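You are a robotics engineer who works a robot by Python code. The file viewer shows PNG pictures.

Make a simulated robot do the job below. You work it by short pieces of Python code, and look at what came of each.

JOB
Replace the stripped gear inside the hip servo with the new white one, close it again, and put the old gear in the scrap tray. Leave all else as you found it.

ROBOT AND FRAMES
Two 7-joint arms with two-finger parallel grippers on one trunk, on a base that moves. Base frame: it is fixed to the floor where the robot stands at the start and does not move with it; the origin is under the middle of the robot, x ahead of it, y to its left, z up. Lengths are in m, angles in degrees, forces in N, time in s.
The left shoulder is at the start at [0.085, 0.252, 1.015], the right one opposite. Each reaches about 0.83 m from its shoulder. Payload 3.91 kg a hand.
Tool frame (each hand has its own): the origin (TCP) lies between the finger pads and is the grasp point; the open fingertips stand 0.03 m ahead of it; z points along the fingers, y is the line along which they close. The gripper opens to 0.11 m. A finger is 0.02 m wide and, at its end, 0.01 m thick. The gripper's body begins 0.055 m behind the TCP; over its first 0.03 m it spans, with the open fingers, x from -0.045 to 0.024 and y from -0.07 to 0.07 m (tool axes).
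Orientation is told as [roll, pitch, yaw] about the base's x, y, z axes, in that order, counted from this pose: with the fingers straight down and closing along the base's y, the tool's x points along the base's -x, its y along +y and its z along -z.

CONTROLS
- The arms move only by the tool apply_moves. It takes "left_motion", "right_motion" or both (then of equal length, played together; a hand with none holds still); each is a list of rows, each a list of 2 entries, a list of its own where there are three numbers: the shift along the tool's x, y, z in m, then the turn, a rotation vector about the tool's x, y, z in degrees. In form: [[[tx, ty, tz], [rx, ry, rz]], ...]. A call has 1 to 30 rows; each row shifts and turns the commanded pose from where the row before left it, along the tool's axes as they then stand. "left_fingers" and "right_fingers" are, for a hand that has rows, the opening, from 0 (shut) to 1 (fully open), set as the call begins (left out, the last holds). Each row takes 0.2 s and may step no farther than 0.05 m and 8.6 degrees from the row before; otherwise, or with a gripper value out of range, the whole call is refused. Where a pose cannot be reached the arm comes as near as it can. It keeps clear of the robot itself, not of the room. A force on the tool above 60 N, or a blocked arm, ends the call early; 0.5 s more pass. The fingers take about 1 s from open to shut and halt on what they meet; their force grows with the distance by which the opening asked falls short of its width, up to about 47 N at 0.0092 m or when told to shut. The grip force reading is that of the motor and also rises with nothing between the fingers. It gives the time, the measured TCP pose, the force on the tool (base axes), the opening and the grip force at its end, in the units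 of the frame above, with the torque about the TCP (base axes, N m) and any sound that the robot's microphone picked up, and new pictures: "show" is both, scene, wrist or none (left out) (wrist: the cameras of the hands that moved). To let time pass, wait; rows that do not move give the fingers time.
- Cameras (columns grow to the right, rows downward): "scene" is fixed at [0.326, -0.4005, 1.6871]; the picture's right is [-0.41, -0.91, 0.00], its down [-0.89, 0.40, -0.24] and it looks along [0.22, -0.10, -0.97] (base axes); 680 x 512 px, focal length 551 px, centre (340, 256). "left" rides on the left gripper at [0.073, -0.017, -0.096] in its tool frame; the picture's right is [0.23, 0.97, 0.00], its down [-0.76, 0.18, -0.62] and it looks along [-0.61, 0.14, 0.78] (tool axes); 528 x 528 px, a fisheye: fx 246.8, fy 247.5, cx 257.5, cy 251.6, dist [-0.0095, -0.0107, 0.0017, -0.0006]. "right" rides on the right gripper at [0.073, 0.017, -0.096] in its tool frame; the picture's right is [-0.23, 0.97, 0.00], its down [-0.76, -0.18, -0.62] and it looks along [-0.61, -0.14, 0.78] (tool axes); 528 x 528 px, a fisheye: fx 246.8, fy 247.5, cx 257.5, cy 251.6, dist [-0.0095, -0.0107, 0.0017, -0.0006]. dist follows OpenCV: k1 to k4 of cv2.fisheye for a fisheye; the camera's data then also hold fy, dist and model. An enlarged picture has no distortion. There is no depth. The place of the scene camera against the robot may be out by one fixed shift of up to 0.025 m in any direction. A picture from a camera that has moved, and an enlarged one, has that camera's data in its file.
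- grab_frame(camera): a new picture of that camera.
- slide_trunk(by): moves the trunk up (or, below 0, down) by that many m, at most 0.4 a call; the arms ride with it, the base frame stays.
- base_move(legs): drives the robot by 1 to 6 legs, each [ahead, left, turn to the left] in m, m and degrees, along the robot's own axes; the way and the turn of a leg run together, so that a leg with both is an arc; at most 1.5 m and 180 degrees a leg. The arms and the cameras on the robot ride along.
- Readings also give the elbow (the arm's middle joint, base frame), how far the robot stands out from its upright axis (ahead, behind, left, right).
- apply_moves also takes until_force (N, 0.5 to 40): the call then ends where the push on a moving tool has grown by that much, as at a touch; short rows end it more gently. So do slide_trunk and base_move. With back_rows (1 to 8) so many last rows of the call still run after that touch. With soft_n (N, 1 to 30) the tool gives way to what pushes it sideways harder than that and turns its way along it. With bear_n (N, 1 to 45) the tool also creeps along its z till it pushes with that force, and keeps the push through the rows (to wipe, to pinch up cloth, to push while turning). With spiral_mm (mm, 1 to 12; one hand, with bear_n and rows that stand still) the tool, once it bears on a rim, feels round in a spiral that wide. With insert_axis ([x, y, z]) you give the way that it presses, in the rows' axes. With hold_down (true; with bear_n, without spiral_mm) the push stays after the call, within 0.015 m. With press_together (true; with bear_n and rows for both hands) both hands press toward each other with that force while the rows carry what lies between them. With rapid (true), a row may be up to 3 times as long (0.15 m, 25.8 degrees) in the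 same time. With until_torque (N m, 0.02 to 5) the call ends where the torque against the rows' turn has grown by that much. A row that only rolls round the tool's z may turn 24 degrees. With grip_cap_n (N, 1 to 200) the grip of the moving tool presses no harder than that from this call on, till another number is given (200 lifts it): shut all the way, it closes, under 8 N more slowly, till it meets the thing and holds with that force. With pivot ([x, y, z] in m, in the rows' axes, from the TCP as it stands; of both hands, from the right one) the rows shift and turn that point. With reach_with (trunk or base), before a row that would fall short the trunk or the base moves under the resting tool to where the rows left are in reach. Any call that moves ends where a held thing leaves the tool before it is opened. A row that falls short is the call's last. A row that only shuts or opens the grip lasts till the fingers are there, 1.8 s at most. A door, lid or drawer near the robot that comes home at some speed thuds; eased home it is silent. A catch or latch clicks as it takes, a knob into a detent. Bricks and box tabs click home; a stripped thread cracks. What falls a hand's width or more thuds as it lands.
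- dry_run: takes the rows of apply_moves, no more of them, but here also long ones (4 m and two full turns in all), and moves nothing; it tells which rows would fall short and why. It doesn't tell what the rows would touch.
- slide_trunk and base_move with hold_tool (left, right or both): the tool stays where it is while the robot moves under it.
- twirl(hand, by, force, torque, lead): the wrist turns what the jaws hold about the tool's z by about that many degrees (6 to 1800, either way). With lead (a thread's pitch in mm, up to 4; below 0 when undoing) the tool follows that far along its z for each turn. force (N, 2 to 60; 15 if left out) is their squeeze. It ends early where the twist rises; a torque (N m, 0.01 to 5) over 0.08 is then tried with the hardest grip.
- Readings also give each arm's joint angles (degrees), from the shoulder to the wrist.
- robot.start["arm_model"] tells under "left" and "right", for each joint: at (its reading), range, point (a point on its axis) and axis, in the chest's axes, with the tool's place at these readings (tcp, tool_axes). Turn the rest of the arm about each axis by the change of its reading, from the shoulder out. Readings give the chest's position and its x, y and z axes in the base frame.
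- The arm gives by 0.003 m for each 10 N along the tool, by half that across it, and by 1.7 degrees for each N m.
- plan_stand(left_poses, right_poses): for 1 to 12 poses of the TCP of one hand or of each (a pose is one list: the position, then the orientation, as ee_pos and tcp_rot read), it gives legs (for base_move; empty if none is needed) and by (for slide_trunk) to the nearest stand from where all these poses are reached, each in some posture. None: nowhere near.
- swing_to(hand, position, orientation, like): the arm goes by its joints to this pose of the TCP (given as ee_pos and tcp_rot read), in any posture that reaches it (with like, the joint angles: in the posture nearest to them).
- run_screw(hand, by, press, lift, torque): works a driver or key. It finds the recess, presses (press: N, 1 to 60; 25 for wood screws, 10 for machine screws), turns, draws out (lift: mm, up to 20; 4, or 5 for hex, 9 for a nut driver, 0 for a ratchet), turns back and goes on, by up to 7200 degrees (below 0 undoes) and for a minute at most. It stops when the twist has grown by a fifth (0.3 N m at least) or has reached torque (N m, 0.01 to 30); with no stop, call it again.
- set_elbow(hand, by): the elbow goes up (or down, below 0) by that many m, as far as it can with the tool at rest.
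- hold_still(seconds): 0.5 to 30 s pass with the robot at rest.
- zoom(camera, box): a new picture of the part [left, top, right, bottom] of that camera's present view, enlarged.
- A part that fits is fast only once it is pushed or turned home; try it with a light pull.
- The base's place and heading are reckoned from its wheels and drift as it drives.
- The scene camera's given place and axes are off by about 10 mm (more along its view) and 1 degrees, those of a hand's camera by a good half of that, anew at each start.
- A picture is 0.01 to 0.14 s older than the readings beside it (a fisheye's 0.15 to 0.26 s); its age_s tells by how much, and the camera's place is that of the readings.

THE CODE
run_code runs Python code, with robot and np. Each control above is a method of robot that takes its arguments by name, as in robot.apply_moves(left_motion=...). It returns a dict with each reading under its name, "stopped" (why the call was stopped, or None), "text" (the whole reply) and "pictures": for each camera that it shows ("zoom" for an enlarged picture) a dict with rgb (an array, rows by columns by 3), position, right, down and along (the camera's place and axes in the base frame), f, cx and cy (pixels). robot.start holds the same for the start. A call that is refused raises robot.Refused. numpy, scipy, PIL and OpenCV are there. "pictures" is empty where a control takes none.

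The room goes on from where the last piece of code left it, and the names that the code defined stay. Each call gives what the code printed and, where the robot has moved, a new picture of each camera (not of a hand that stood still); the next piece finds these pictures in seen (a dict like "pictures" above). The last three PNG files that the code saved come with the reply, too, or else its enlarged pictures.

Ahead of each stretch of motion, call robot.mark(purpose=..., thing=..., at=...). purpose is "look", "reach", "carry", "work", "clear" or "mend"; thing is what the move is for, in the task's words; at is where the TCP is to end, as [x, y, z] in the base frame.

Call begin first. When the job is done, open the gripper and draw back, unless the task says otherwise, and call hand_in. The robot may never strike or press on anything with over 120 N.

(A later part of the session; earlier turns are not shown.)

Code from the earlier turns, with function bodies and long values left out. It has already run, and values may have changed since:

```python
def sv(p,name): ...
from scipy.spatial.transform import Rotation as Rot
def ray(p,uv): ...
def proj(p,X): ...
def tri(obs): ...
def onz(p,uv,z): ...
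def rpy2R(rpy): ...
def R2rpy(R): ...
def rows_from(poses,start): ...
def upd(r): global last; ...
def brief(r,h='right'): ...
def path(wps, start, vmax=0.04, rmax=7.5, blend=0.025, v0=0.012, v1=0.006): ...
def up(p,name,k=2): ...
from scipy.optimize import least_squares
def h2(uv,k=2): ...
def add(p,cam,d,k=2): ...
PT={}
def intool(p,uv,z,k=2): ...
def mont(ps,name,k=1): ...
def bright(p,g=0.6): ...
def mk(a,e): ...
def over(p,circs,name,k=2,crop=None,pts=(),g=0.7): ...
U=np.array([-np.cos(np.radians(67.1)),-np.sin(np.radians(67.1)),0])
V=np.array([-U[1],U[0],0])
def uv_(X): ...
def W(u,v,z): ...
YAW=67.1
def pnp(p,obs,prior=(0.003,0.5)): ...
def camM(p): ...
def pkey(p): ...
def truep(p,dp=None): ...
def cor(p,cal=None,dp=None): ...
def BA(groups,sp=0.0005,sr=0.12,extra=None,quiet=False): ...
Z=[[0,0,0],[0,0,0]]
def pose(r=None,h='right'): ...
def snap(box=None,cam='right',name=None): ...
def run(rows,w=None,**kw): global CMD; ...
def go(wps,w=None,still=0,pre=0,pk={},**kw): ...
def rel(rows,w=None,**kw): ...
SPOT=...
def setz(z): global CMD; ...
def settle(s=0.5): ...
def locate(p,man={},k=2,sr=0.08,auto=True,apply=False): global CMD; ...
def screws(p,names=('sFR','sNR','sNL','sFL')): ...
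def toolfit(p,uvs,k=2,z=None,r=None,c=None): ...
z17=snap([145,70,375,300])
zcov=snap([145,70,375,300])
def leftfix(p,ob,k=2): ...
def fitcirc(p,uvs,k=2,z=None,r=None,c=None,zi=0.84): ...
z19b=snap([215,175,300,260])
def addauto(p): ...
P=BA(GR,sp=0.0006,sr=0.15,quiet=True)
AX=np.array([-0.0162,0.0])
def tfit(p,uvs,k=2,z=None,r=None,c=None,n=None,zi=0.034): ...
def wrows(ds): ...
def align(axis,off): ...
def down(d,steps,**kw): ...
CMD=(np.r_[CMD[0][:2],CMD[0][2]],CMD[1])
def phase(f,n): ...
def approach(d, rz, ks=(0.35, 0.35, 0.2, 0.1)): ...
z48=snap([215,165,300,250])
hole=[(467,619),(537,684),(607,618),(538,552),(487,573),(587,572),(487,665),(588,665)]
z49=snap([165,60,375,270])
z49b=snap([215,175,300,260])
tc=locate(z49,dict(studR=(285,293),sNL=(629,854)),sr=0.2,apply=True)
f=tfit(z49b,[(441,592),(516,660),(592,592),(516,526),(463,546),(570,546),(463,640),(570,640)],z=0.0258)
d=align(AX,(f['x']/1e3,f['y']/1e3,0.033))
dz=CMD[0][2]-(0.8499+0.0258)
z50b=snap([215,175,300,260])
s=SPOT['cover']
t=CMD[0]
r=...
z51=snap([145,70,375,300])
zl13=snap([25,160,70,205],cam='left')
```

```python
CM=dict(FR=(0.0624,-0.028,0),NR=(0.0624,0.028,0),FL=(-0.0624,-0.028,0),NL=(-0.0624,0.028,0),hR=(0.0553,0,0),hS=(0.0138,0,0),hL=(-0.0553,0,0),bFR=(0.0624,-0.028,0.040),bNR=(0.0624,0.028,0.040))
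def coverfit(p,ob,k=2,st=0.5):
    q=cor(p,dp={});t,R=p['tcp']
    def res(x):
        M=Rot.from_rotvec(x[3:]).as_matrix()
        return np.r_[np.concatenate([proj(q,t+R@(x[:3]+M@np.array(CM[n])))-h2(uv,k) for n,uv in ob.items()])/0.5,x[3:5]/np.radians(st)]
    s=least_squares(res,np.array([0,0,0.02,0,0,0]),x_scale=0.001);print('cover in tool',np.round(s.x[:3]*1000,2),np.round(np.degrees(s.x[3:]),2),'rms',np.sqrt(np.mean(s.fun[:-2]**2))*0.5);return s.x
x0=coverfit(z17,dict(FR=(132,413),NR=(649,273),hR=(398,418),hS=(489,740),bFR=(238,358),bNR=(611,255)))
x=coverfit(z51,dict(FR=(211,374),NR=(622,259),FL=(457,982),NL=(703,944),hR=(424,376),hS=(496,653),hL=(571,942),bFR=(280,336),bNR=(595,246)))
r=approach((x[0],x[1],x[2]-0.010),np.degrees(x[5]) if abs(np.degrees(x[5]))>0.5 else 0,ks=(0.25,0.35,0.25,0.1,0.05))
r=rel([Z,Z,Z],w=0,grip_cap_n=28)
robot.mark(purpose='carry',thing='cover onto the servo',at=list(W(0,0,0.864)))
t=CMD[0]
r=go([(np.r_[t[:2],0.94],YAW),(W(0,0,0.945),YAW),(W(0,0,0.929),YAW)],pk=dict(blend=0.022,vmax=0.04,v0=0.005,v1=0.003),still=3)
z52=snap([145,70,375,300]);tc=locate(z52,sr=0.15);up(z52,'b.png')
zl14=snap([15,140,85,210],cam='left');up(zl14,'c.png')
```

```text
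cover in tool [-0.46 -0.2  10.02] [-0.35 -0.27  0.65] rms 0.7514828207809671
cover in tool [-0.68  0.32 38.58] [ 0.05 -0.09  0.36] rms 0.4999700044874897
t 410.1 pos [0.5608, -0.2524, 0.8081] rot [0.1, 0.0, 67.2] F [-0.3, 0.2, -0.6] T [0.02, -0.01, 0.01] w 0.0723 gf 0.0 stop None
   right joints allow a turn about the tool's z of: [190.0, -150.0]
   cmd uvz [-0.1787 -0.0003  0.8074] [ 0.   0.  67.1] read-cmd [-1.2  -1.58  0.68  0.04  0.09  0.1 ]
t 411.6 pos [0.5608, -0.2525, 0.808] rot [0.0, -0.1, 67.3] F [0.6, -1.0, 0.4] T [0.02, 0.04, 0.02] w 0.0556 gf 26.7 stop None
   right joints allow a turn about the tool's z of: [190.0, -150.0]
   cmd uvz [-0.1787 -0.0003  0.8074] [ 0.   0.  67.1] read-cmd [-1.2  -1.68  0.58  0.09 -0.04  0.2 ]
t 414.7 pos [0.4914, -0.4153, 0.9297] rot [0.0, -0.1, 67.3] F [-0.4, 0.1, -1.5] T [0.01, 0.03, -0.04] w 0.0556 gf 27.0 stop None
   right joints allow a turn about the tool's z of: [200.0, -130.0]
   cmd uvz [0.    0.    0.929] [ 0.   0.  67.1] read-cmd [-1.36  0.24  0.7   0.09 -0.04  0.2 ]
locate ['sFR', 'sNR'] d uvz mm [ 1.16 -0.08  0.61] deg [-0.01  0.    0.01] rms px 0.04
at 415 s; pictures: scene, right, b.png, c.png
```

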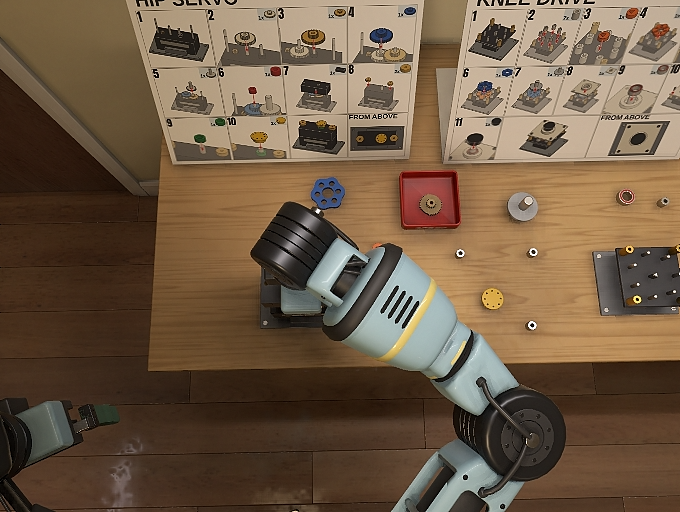

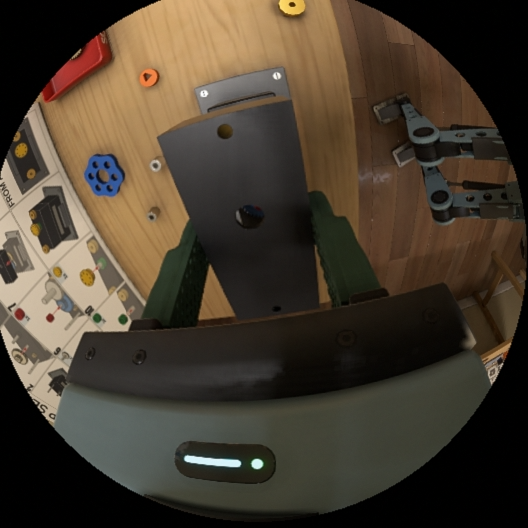

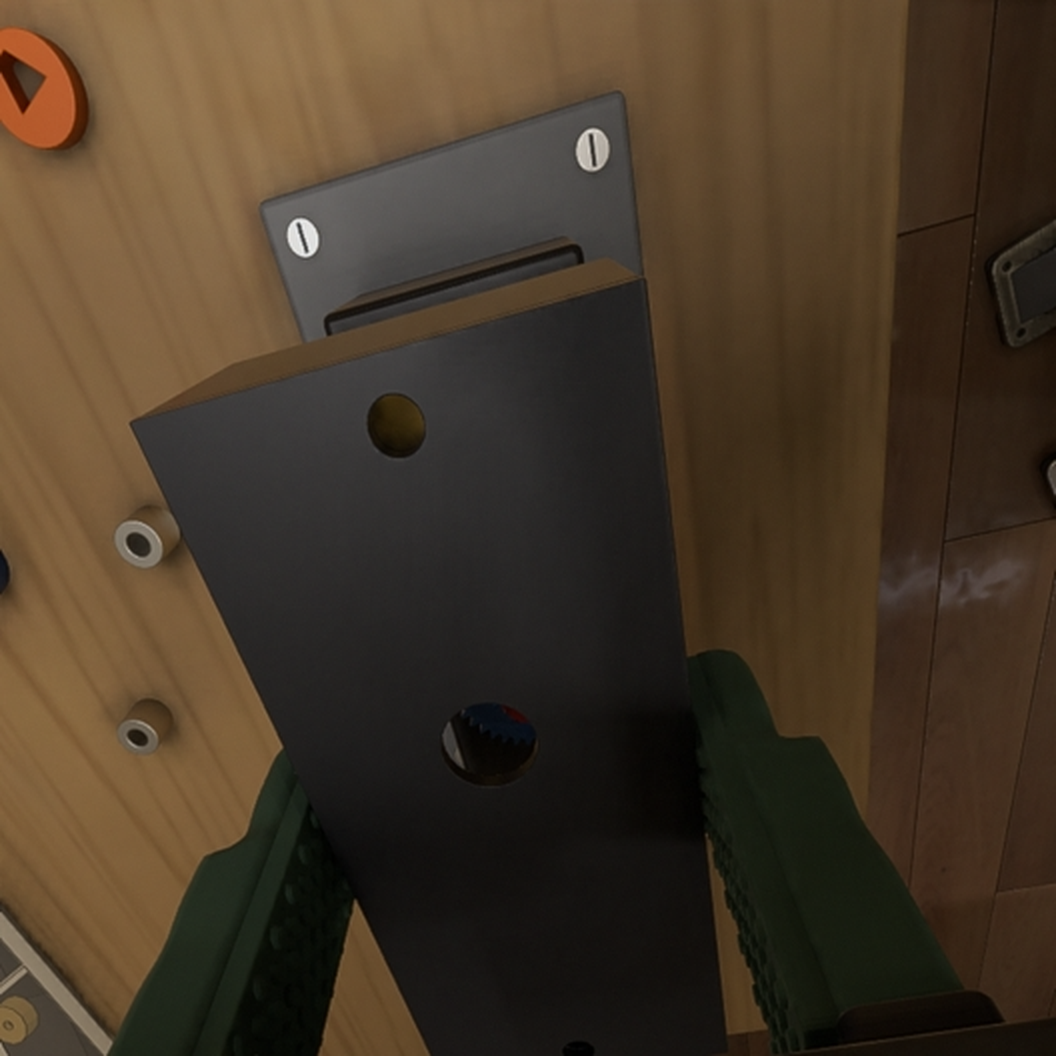

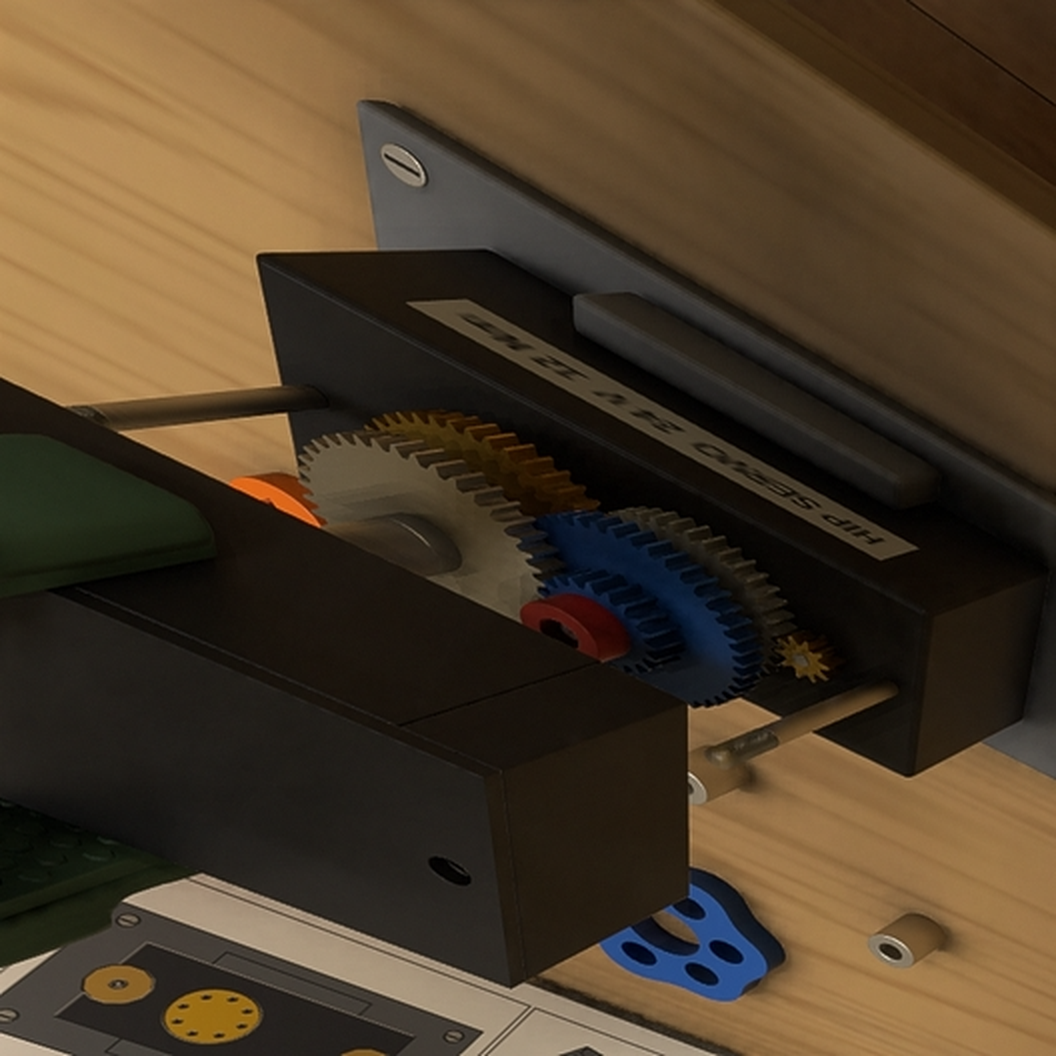

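```python
z52c=snap([215,270,315,330]);z52c['tcp']=z52['tcp']
def cover_world(p,x):
    t,R=p['tcp'];M=Rot.from_rotvec(x[3:]).as_matrix()
    for n,dz in(('hR',0.04),('hL',0.04),('hR',0),('hS',0),('hL',0)): print(n,dz,uv_(t+R@(x[:3]+M@(np.array(CM[n])+[0,0,dz]))))
z17['tcp']=locate(z17,dict(spA=(144,533),spB=(142,724)),sr=0.25)
x0=coverfit(z17,dict(FR=(132,413),NR=(649,273),hR=(398,418),hS=(489,740),hL=(576,1048),bFR=(238,358),bNR=(611,255)));cover_world(z17,x0)
tc=locate(z52,dict(spA=(139,543),spB=(138,736)),sr=0.25,apply=True);print(uv_(CMD[0]),R2rpy(CMD[1]))
x=coverfit(z52,dict(FR=(130,424),NR=(645,278),hR=(397,426),hS=(490,744),hL=(578,1049),bFR=(236,364),bNR=(607,258)));cover_world(z52,x)
up(z52c,'a.png')
```

```text
locate ['spA', 'spB', 'sFR', 'sNR'] d uvz mm [0.34 0.36 0.69] deg [ 0.02 -0.14  0.43] rms px 0.24
cover in tool [-0.45 -0.14  9.92] [-0.36 -0.31  0.6 ] rms 0.7067223201875128
hR 0.04 [0.0551 0.0001 0.8844]
hL 0.04 [-0.0555  0.0004  0.8851]
hR 0 [0.0554 0.0002 0.9244]
hS 0 [0.0139 0.0003 0.9247]
hL 0 [-0.0552  0.0005  0.9251]
locate ['spA', 'spB', 'sFR', 'sNR'] d uvz mm [ 1.1  -0.32  1.21] deg [-0.03 -0.03  0.1 ] rms px 0.13
[ 0.0011 -0.0003  0.9302] [-0.0417  0.0163 67.1951]
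cover in tool [-1.05 -0.09  9.83] [-0.19 -0.04  0.14] rms 0.7883642226688352
hR 0.04 [ 0.0553 -0.0004  0.8804]
hL 0.04 [-0.0553 -0.0003  0.8804]
hR 0 [ 0.0554 -0.0003  0.9204]
hS 0 [ 0.0139 -0.0002  0.9204]
hL 0 [-0.0552 -0.0002  0.9204]
at 415 s; pictures: a.png
```

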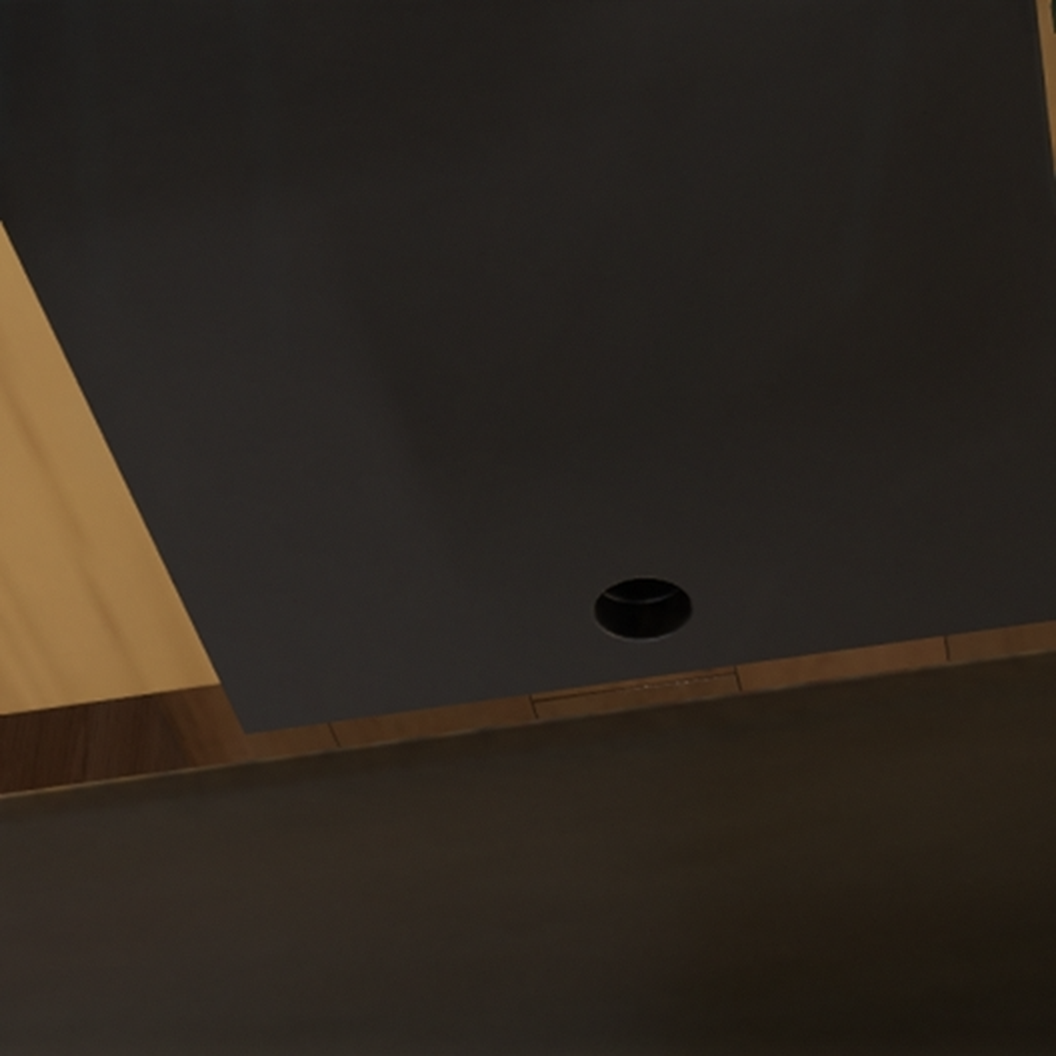

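```python
d=0.00025*U+0.00025*V
r=down(d,[0.003,0.005,0.004,0.003,0.003,0.003,0.004,0.005,0.005,0.005,0.004,0.003,0.003,0.004,0.004,0.004,0.003,0.002],until_force=7)
settle()
z53=snap([165,70,375,280]);tc=locate(z53,sr=0.15);up(z53,'b.png')
zl15=snap([15,140,85,210],cam='left');up(zl15,'c.png')
```

```text
t 418.5 pos [0.4924, -0.4169, 0.8638] rot [0.0, 0.0, 67.3] F [-0.4, -0.7, 3.1] T [0.18, 0.03, 0.02] w 0.0556 gf 26.9 stop None
   right joints allow a turn about the tool's z of: [200.0, -130.0]
   cmd uvz [ 0.0014 -0.0001  0.8632] [-0.0417  0.0163 67.1951] read-cmd [ 0.23 -0.14  0.59  0.03  0.03  0.1 ]
F [0.0, 0.3, 3.2] T [0.02, 0.05, 0.04] [0.4924, -0.4168, 0.8638] w 0.0556
locate ['sFR', 'sNR'] d uvz mm [-0.27 -0.05 -0.03] deg [ 0.   -0.   -0.03] rms px 0.04
at 419 s; pictures: scene, right, b.png, c.png
```

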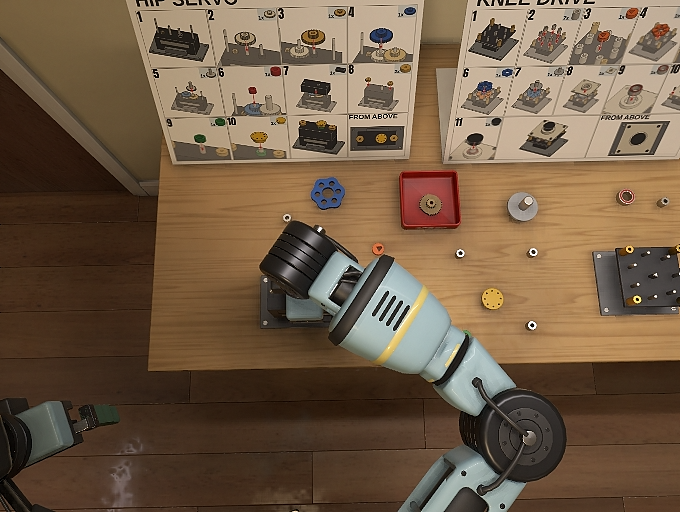

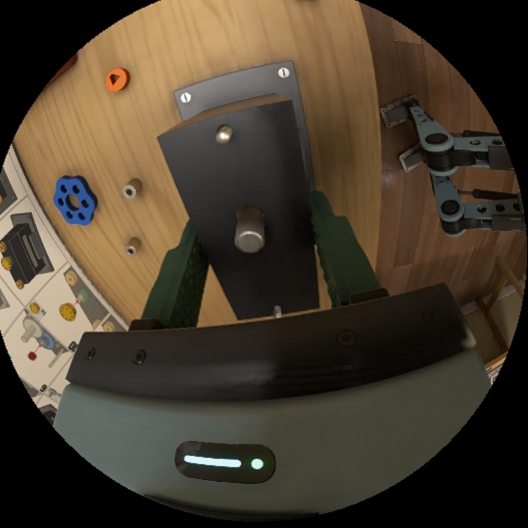

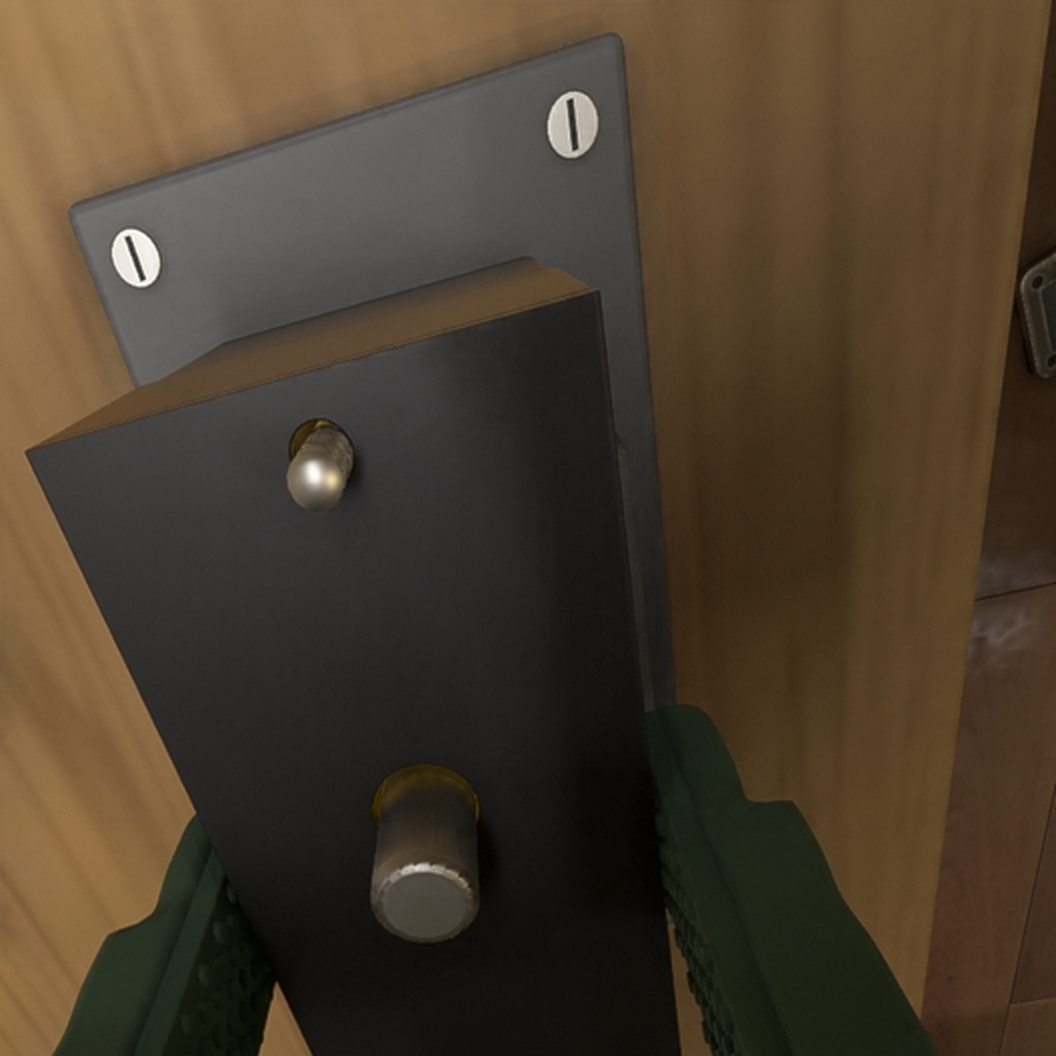

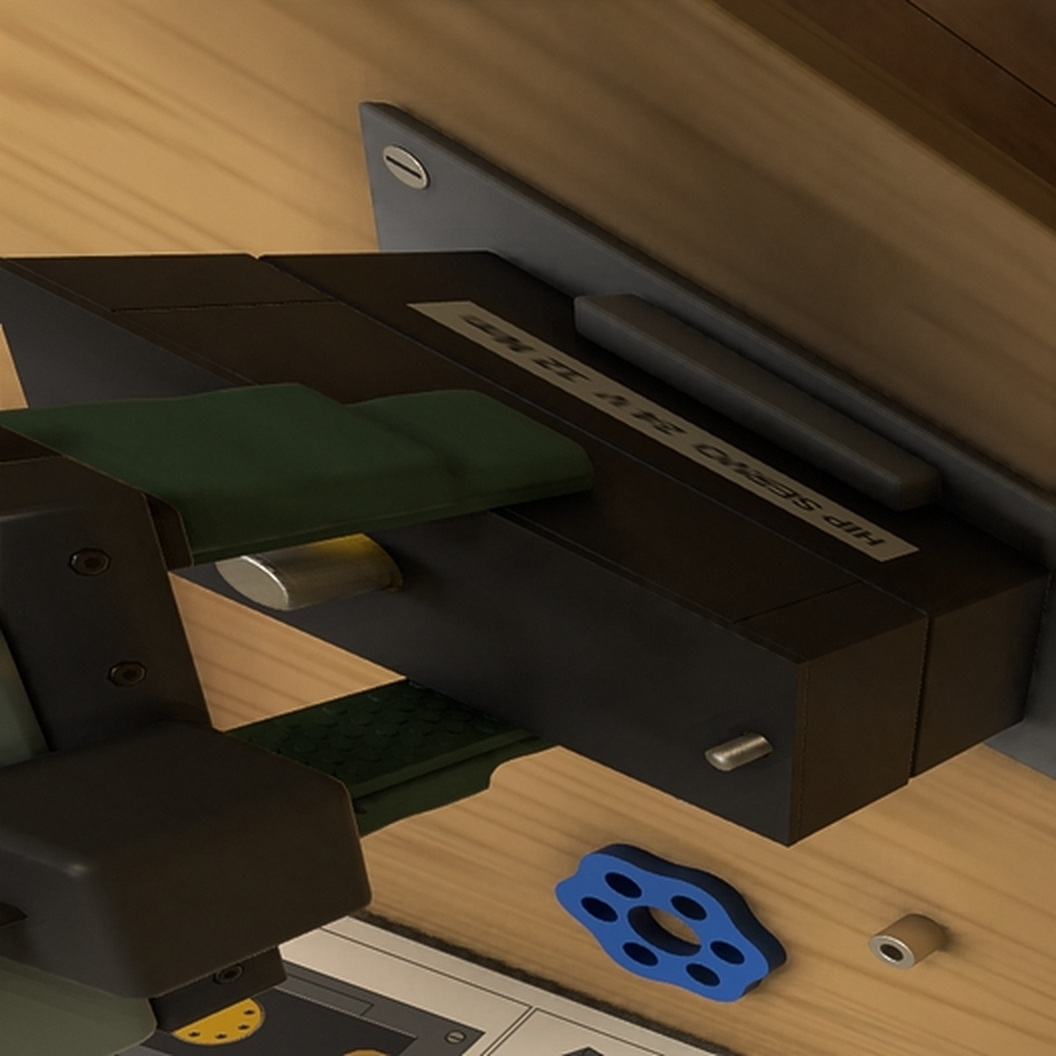

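```python
robot.mark(purpose='clear',thing='cover',at=list(W(0,0,0.92)))
r=rel([Z],w=0.068,grip_cap_n=200)
s=SPOT['nutL']
robot.mark(purpose='reach',thing='left thumb nut',at=list(W(*s,0.794)))
t=CMD[0]
r=go([(np.r_[t[:2],0.905],YAW)],pk=dict(v0=0.008,v1=0.02)) if False else None
r=go([(np.r_[t[:2],0.925],YAW),(W(0.10,-0.045,0.92),YAW),(W(*s,0.88),YAW),(W(s[0],s[1],0.81),YAW)],pk=dict(blend=0.016,vmax=0.045,v0=0.008,v1=0.004),still=3)
z54=snap([210,160,310,260]);up(z54,'a.png')
zs16=snap([250,250,375,344],cam='scene',name='b.png')
```

```text
t 419.6 pos [0.4925, -0.4163, 0.8634] rot [0.1, 0.0, 67.3] F [0.7, 0.3, -1.2] T [-0.02, 0.02, 0.02] w 0.0676 gf 0.1 stop None
   right joints allow a turn about the tool's z of: [200.0, -130.0]
   cmd uvz [ 0.0014 -0.0001  0.8632] [-0.0417  0.0163 67.1951] read-cmd [0.33 0.46 0.19 0.07 0.12 0.1 ]
t 422.3 pos [0.3715, -0.5262, 0.8096] rot [0.1, 0.0, 67.3] F [-0.3, 0.3, -0.9] T [0.0, 0.0, -0.03] w 0.0676 gf 0.1 stop None
   right joints allow a turn about the tool's z of: [220.0, -120.0]
   cmd uvz [ 0.15  -0.068  0.81 ] [ 0.   0.  67.1] read-cmd [-0.25  1.06 -0.4   0.04  0.09  0.2 ]
at 422 s; pictures: scene, right, a.png, b.png
```

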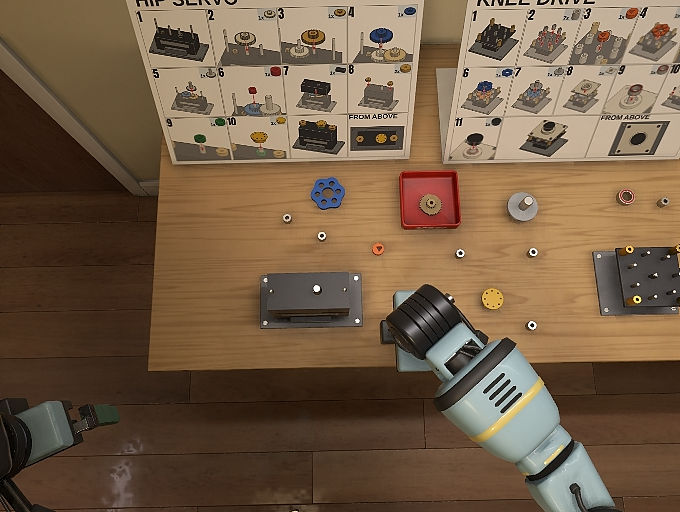

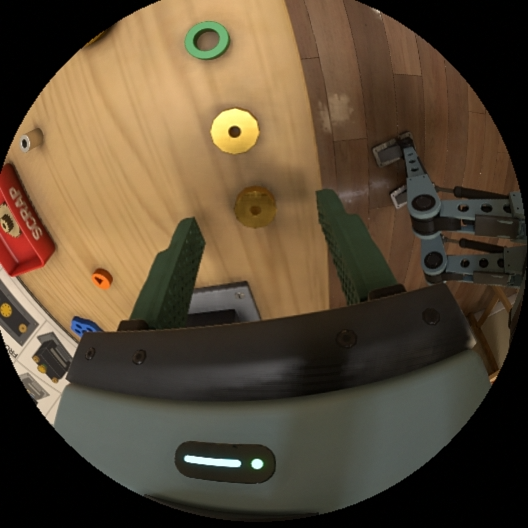

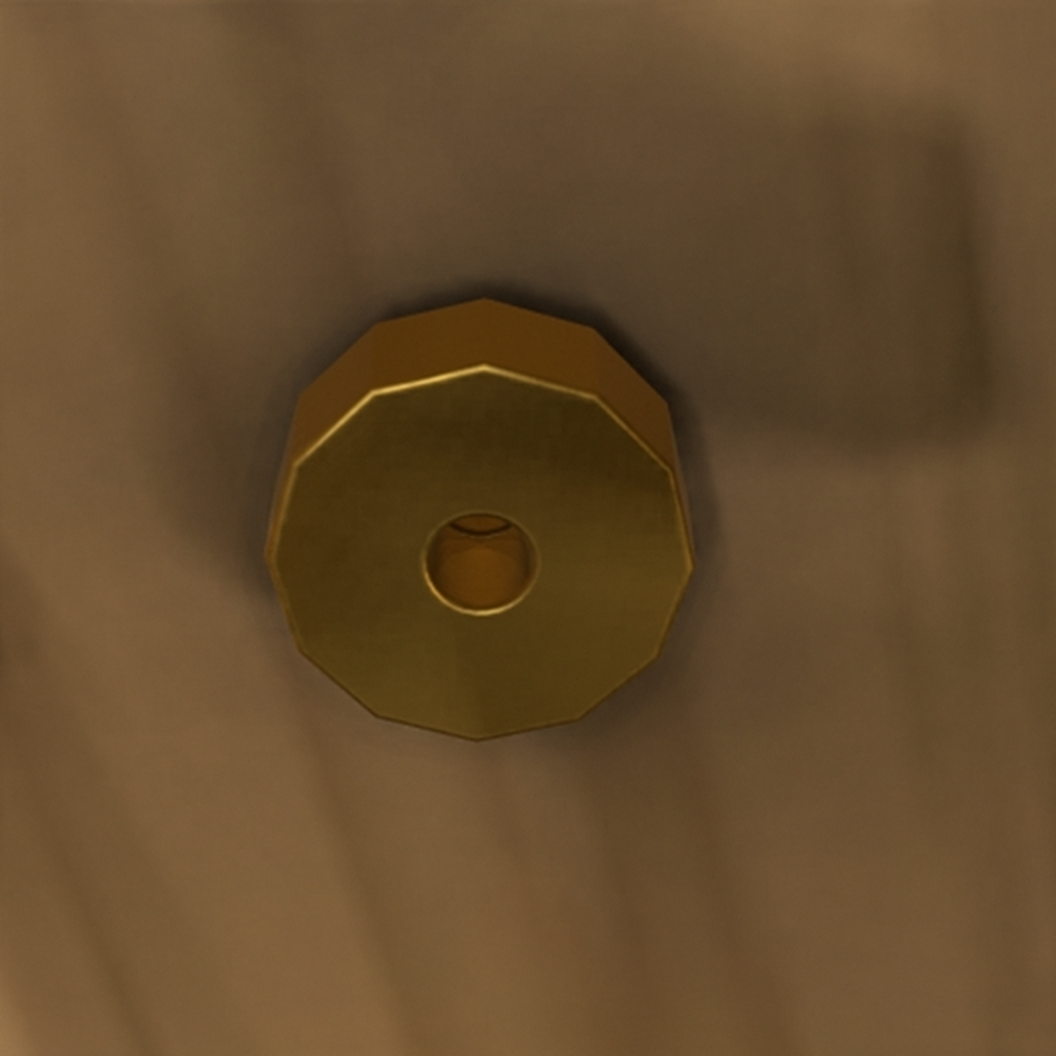

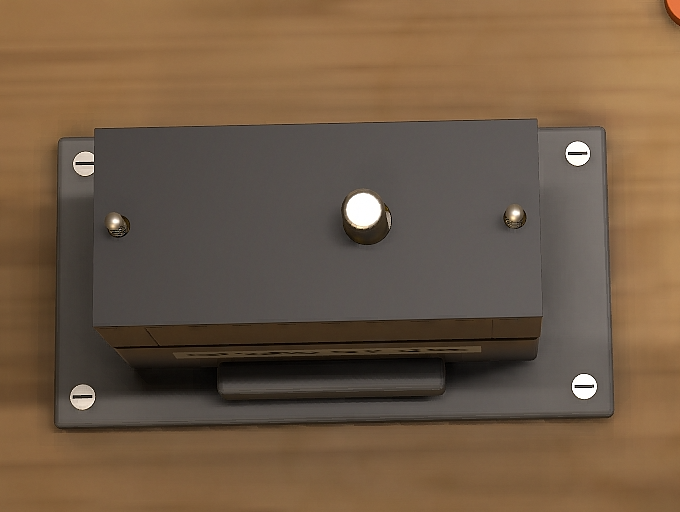

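```python
vs=[(484,365),(597,396),(672,470),(694,567),(659,658),(580,720),(477,741),(377,717),(299,654),(266,560),(294,464),(372,392)]
print(tfit(z54,vs,r=0.0127,n=12,zi=0.038));f=tfit(z54,vs,z=0.0385,n=12);print(f)
t,R=CMD;dd=np.array([f['x']/1e3,f['y']/1e3+0.0002,0.0385-0.0226]);ps=[(t+R@np.array([dd[0]*min(1,c*1.6),dd[1]*min(1,c*1.6),dd[2]*c]),R) for c in(0.3,0.65,0.9,1)]
r=run(rows_from(ps,CMD),w=0.033)
r=rel([Z,Z,Z],w=0,grip_cap_n=20)
SL=uv_(P['studL'])[:2];SR=uv_(P['studR'])[:2];SL=(SL+uv_(P['nutL'])[:2])/2;SR=(SR+uv_(P['nutR'])[:2])/2;print(SL,SR)
robot.mark(purpose='carry',thing='left thumb nut onto its stud',at=list(W(*SL,0.893)))
t=CMD[0]
r=go([(np.r_[t[:2],0.88],YAW),(W(0.09,-0.04,0.925),YAW),(W(*SL,0.927),YAW),(W(*SL,0.907),YAW)],pk=dict(blend=0.016,vmax=0.04,v0=0.005,v1=0.003),still=3)
z55=snap([105,5,375,275]);up(z55,'b.png')
z55b=snap([215,175,300,260]);up(z55b,'c.png')
```

```text
{'x': -0.53, 'y': -1.17, 'z': 39.68, 'r': 12.7, 'rms': 0.057, 'phase': -14.43, 'q': 1.0}
{'x': 0.12, 'y': -1.01, 'z': 38.5, 'r': 12.58, 'rms': 0.057, 'phase': -14.43, 'q': 1.0}
t 423.5 pos [0.3741, -0.5274, 0.7927] rot [0.1, 0.0, 67.3] F [0.4, -0.4, -0.3] T [0.02, 0.0, -0.02] w 0.0325 gf 0.0 stop None
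   right joints allow a turn about the tool's z of: [220.0, -120.0]
   cmd uvz [ 0.1501 -0.0672  0.7941] [ 0.   0.  67.1] read-cmd [ 1.65  0.28 -1.4   0.04  0.09  0.2 ]
t 424.9 pos [0.3741, -0.5275, 0.7926] rot [0.1, -0.1, 67.3] F [-0.8, -0.9, 0.4] T [0.03, 0.01, -0.02] w 0.023 gf 18.1 stop None
   right joints allow a turn about the tool's z of: [220.0, -120.0]
   cmd uvz [ 0.1501 -0.0672  0.7941] [ 0.   0.  67.1] read-cmd [ 1.65  0.18 -1.5   0.13  0.05  0.2 ]
[-0.055   0.0001] [ 0.0555 -0.0004]
t 428.0 pos [0.5142, -0.3662, 0.9052] rot [0.0, -0.1, 67.2] F [-0.3, -0.9, -1.0] T [0.03, -0.01, -0.03] w 0.023 gf 18.0 stop None
   right joints allow a turn about the tool's z of: [200.0, -140.0]
   cmd uvz [-0.055   0.0001  0.907 ] [ 0.   0.  67.1] read-cmd [-0.08 -1.27 -1.8   0.09 -0.04  0.1 ]
at 428 s; pictures: scene, right, b.png, c.png
```

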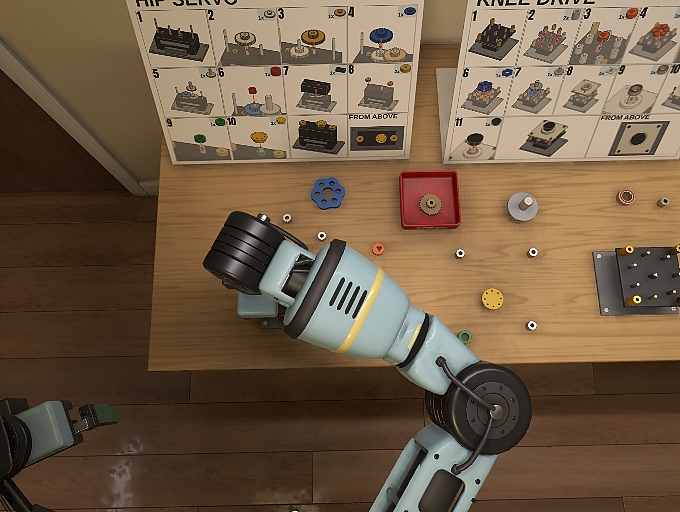

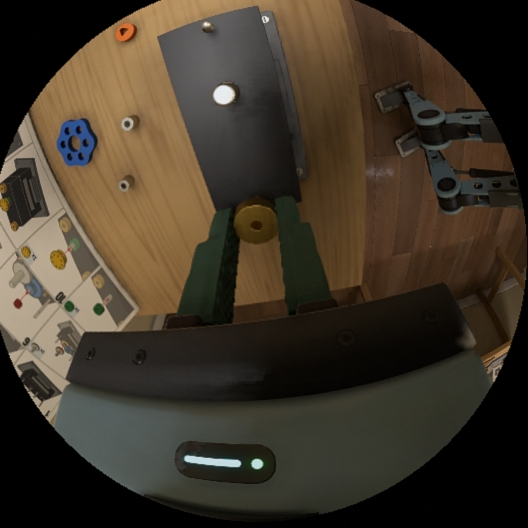

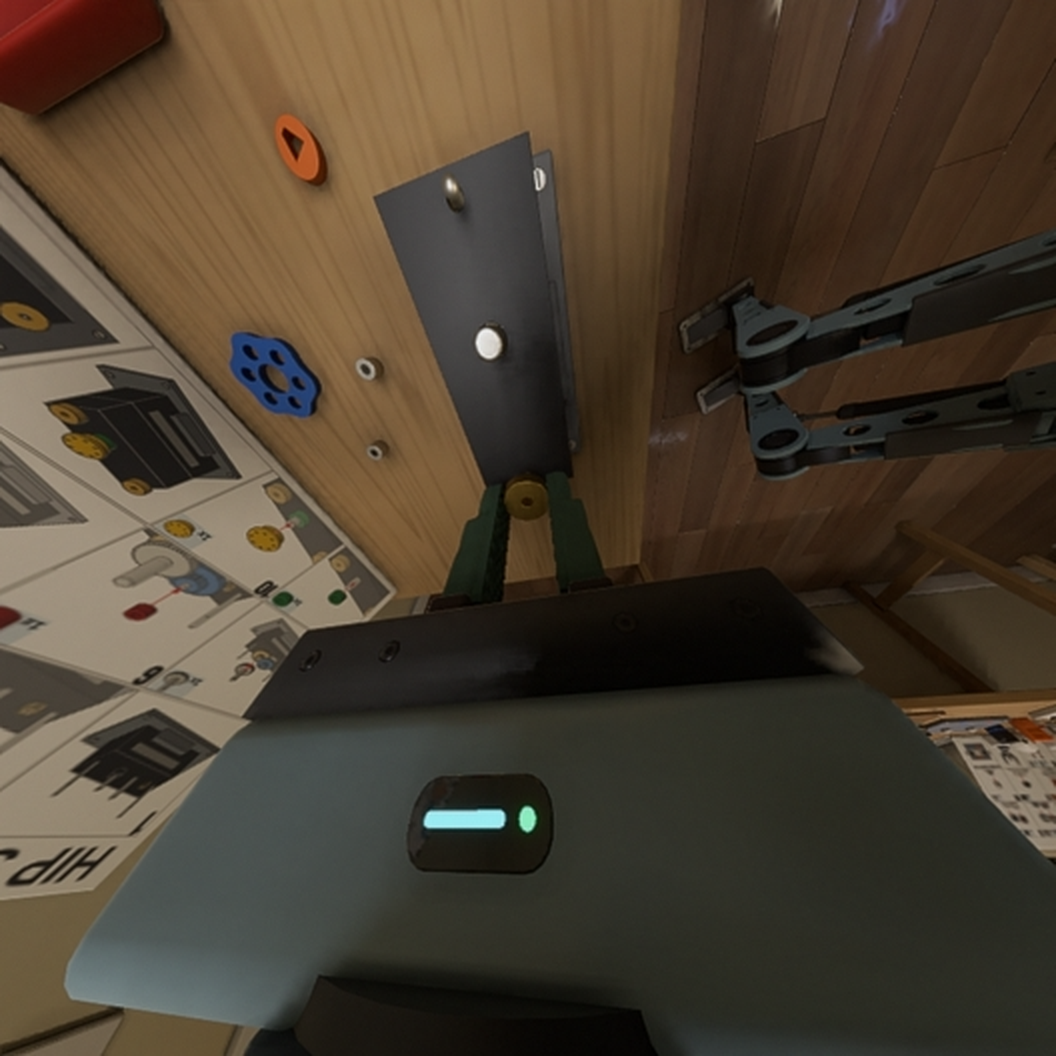

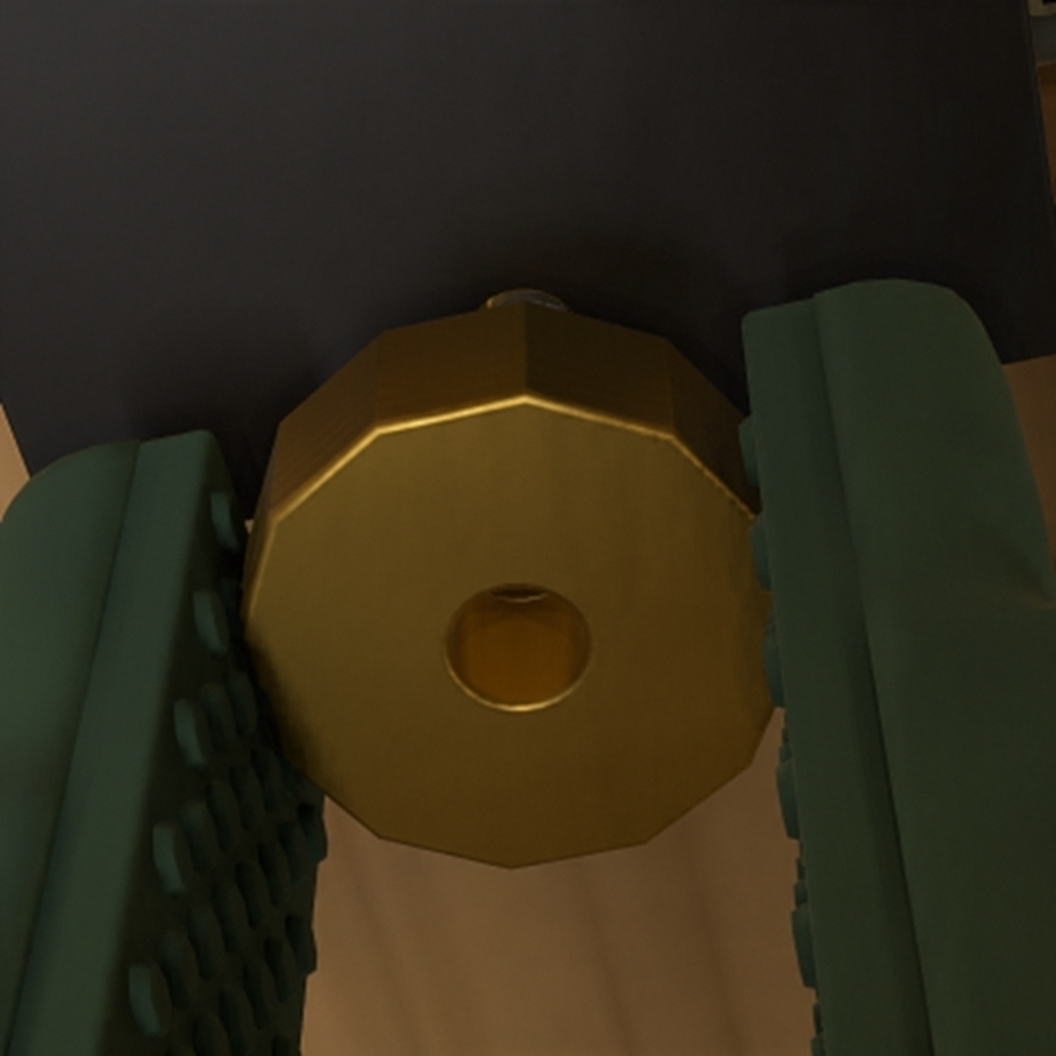

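```python
z56=snap([105,75,315,285]);z56b=snap([180,12,280,112])
over(z56,[(P['shaft'],0.0048,0.8737)],'a.png',pts=[PT[n] for n in('sNL','spA','spB','shaft')])
over(z56b,[(P['shaft'],0.0048,0.8737)],'b.png',pts=[PT[n] for n in('sNR','studR','shaft')])
```

```text
at 428 s; pictures: a.png, b.png
```

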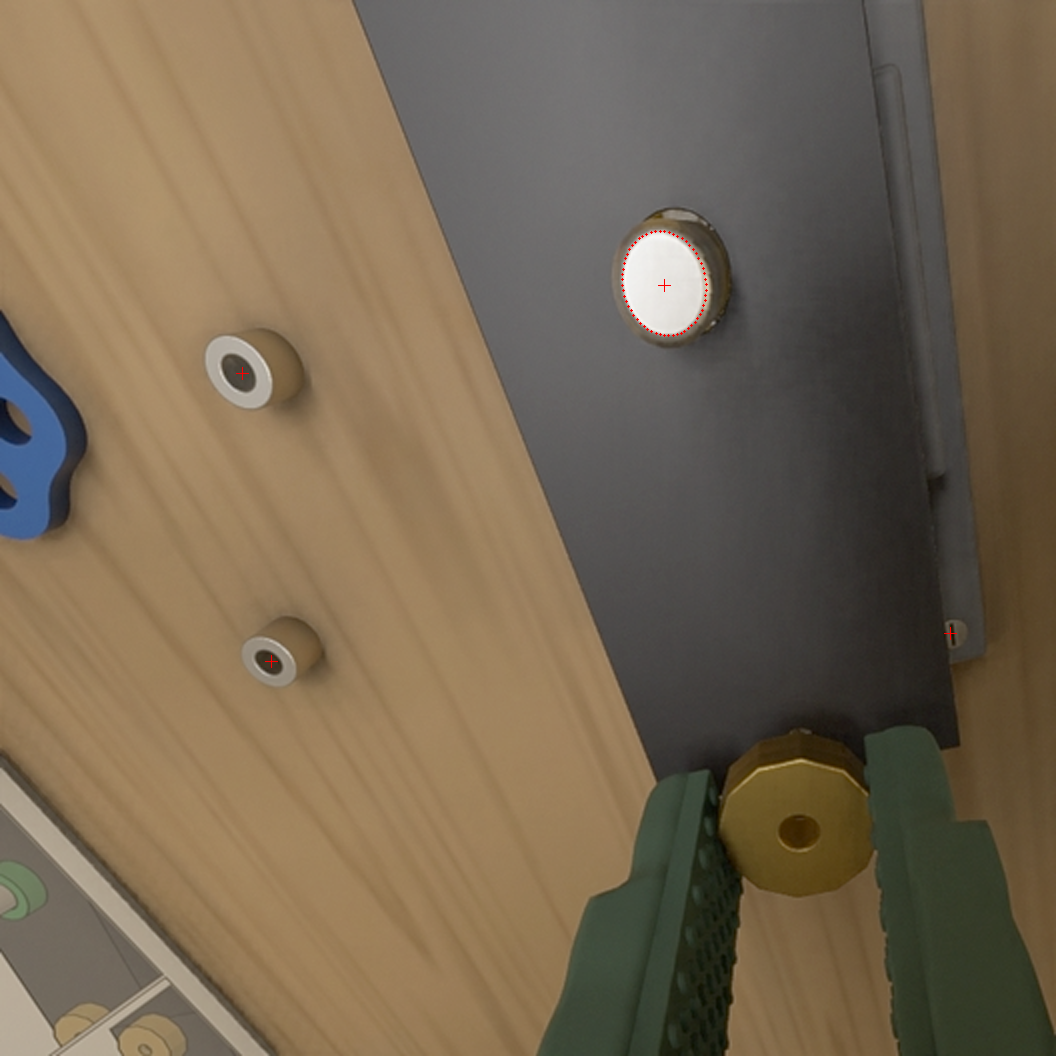

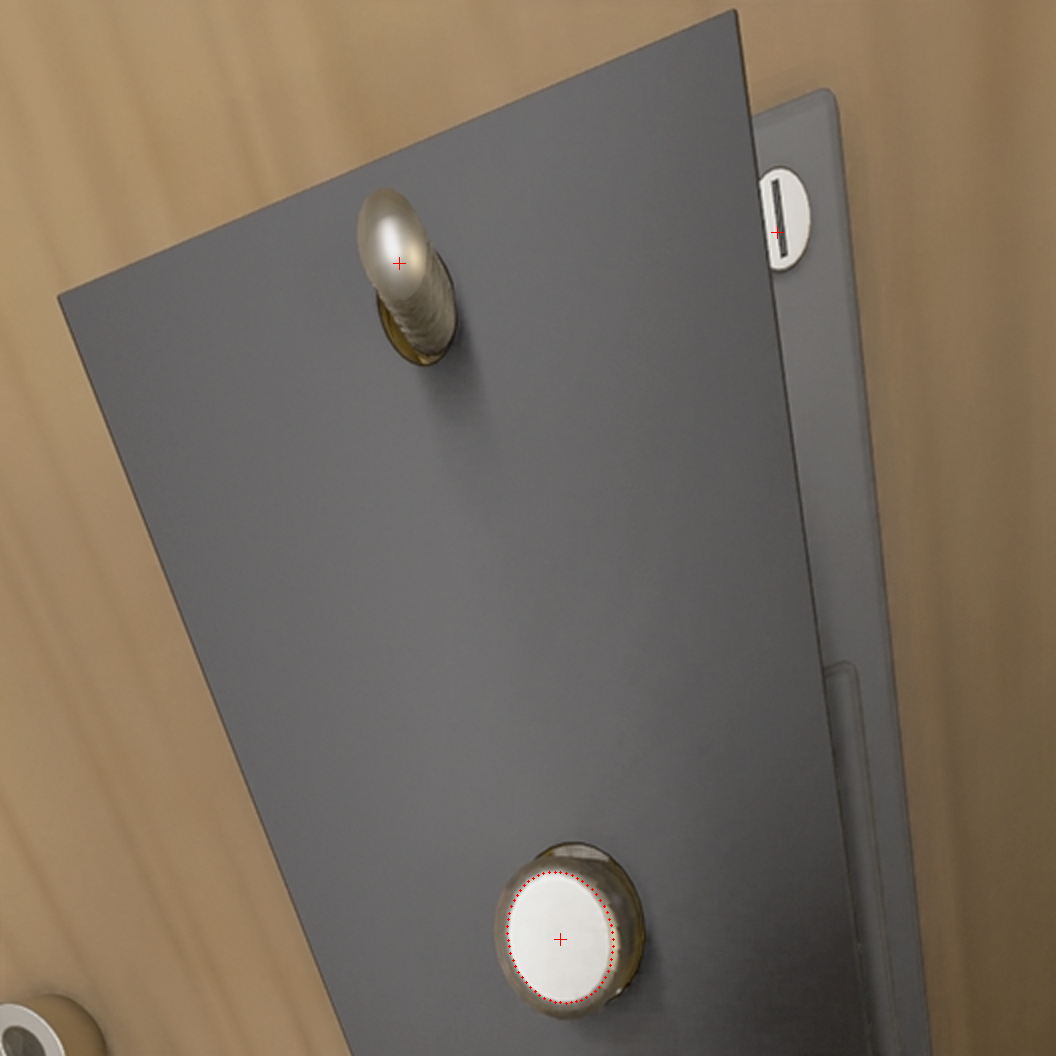

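```python
def locate2(lst,sr=0.2,apply=True):
    global CMD
    t0,R0_=lst[0][0]['tcp']
    def mk(x): return (t0+x[:3],Rot.from_rotvec(x[3:]).as_matrix()@R0_)
    def res(x):
        r=[]
        for p,ob in lst:
            q=dict(p);q['tcp']=mk(x);q=cor(q,dp={});sc=max(0.5,p['f']/900)
            r+=[(proj(q,PT[n])-h2(uv))/sc for n,uv in ob.items()]
        return np.r_[np.concatenate(r),x[:3]/0.003,x[3:]/np.radians(sr)]
    s=least_squares(res,np.zeros(6),x_scale=0.001);x=s.x
    print('d uvz mm',np.round([x[:3]@U*1000,x[:3]@V*1000,x[2]*1000],2),'deg',np.round(np.degrees(x[3:]),2),'res',s.fun[:-6].round(1))
    if apply:
        CMD=mk(x)
        for p,_ in lst: p['tcp']=CMD
    return mk(x)
tc=locate2([(z56,dict(spA=(238,372),spB=(269,662),sNL=(953,634))),(z56b,dict(sNR=(779,219),studR=(394,246)))]);z55b['tcp']=tc
print(uv_(CMD[0]),R2rpy(CMD[1]),'shaft',uv_(onz(cor(z56b,dp={}),h2((559,939)),0.8738)))
vs=[(526,397),(673,434),(752,766),(646,843),(510,869),(380,837),(244,628),(272,519),(376,432)]
print(tfit(z55b,vs,r=0.0127,zi=0.022));f=tfit(z55b,vs,z=0.0226);print(f)
d=align(SL,((f['x']-0.2)/1e3,f['y']/1e3,0.0355))
```

```text
d uvz mm [-0.11  0.2  -1.8 ] deg [ 0.05 -0.09 -0.01] res [ 0.3  0.6 -0.2  0.1 -0.8 -0.4  0.4  0.  -0.  -0.1]
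[-0.0551  0.0003  0.9052] [-0.0645 -0.0865 67.0896] shaft [ 0.014  -0.0002  0.8738]
{'x': -0.94, 'y': -0.36, 'z': 23.62, 'r': 12.7, 'rms': 0.073}
{'x': -0.3, 'y': -0.2, 'z': 22.6, 'r': 12.58, 'rms': 0.073}
part at [-0.0557  0.0006  0.8697] correction uv mm 0.6622503710313662 -0.44175568767914725
at 428 s; pictures: none, as the robot has not moved
```

```python
d=align(SL,(-0.0004,-0.0002,0.0357))
r=down(d,[0.001,0.002,0.002,0.002,0.002,0.002,0.0015,0.0015,0.0015,0.0015],until_force=3.5)
settle()
z57=snap([105,75,315,285]);over(z57,[(P['shaft'],0.0048,0.8737)],'a.png',pts=[PT[n] for n in('sNL','spA','spB','shaft')])
z57b=snap([215,175,300,260]);up(z57b,'b.png')
zl16=snap([30,175,70,215],cam='left');up(zl16,'c.png')
```

```text
part at [-0.0556  0.0006  0.8695] correction uv mm 0.5625522472101105 -0.4419626136815243
t 430.6 pos [0.5141, -0.3633, 0.8921] rot [0.1, -0.2, 67.2] F [0.4, 1.6, -0.1] T [0.07, 0.01, 0.04] w 0.023 gf 18.5 stop stopped in row 10 (right hand): the force on the tool changed by as much as was asked; the commanded pose now lies on the row's line, as far along as the tool got
   right joints allow a turn about the tool's z of: [200.0, -140.0] | stopped in row 10 (right hand): the force on the tool changed by as much as was asked; the commanded pose now lies on the row's line, as far along as the tool got
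   cmd uvz [-0.0545 -0.0001  0.8882] [-0.0645 -0.0865 67.0896] read-cmd [0.21 1.95 3.9  0.17 0.11 0.11]
   stopped at z 0.8921029348037262
F [1.5, 2.8, -0.5] T [0.04, 0.02, 0.02] [0.514, -0.3633, 0.8921] w 0.023
at 431 s; pictures: scene, right, a.png, b.png, c.png
```

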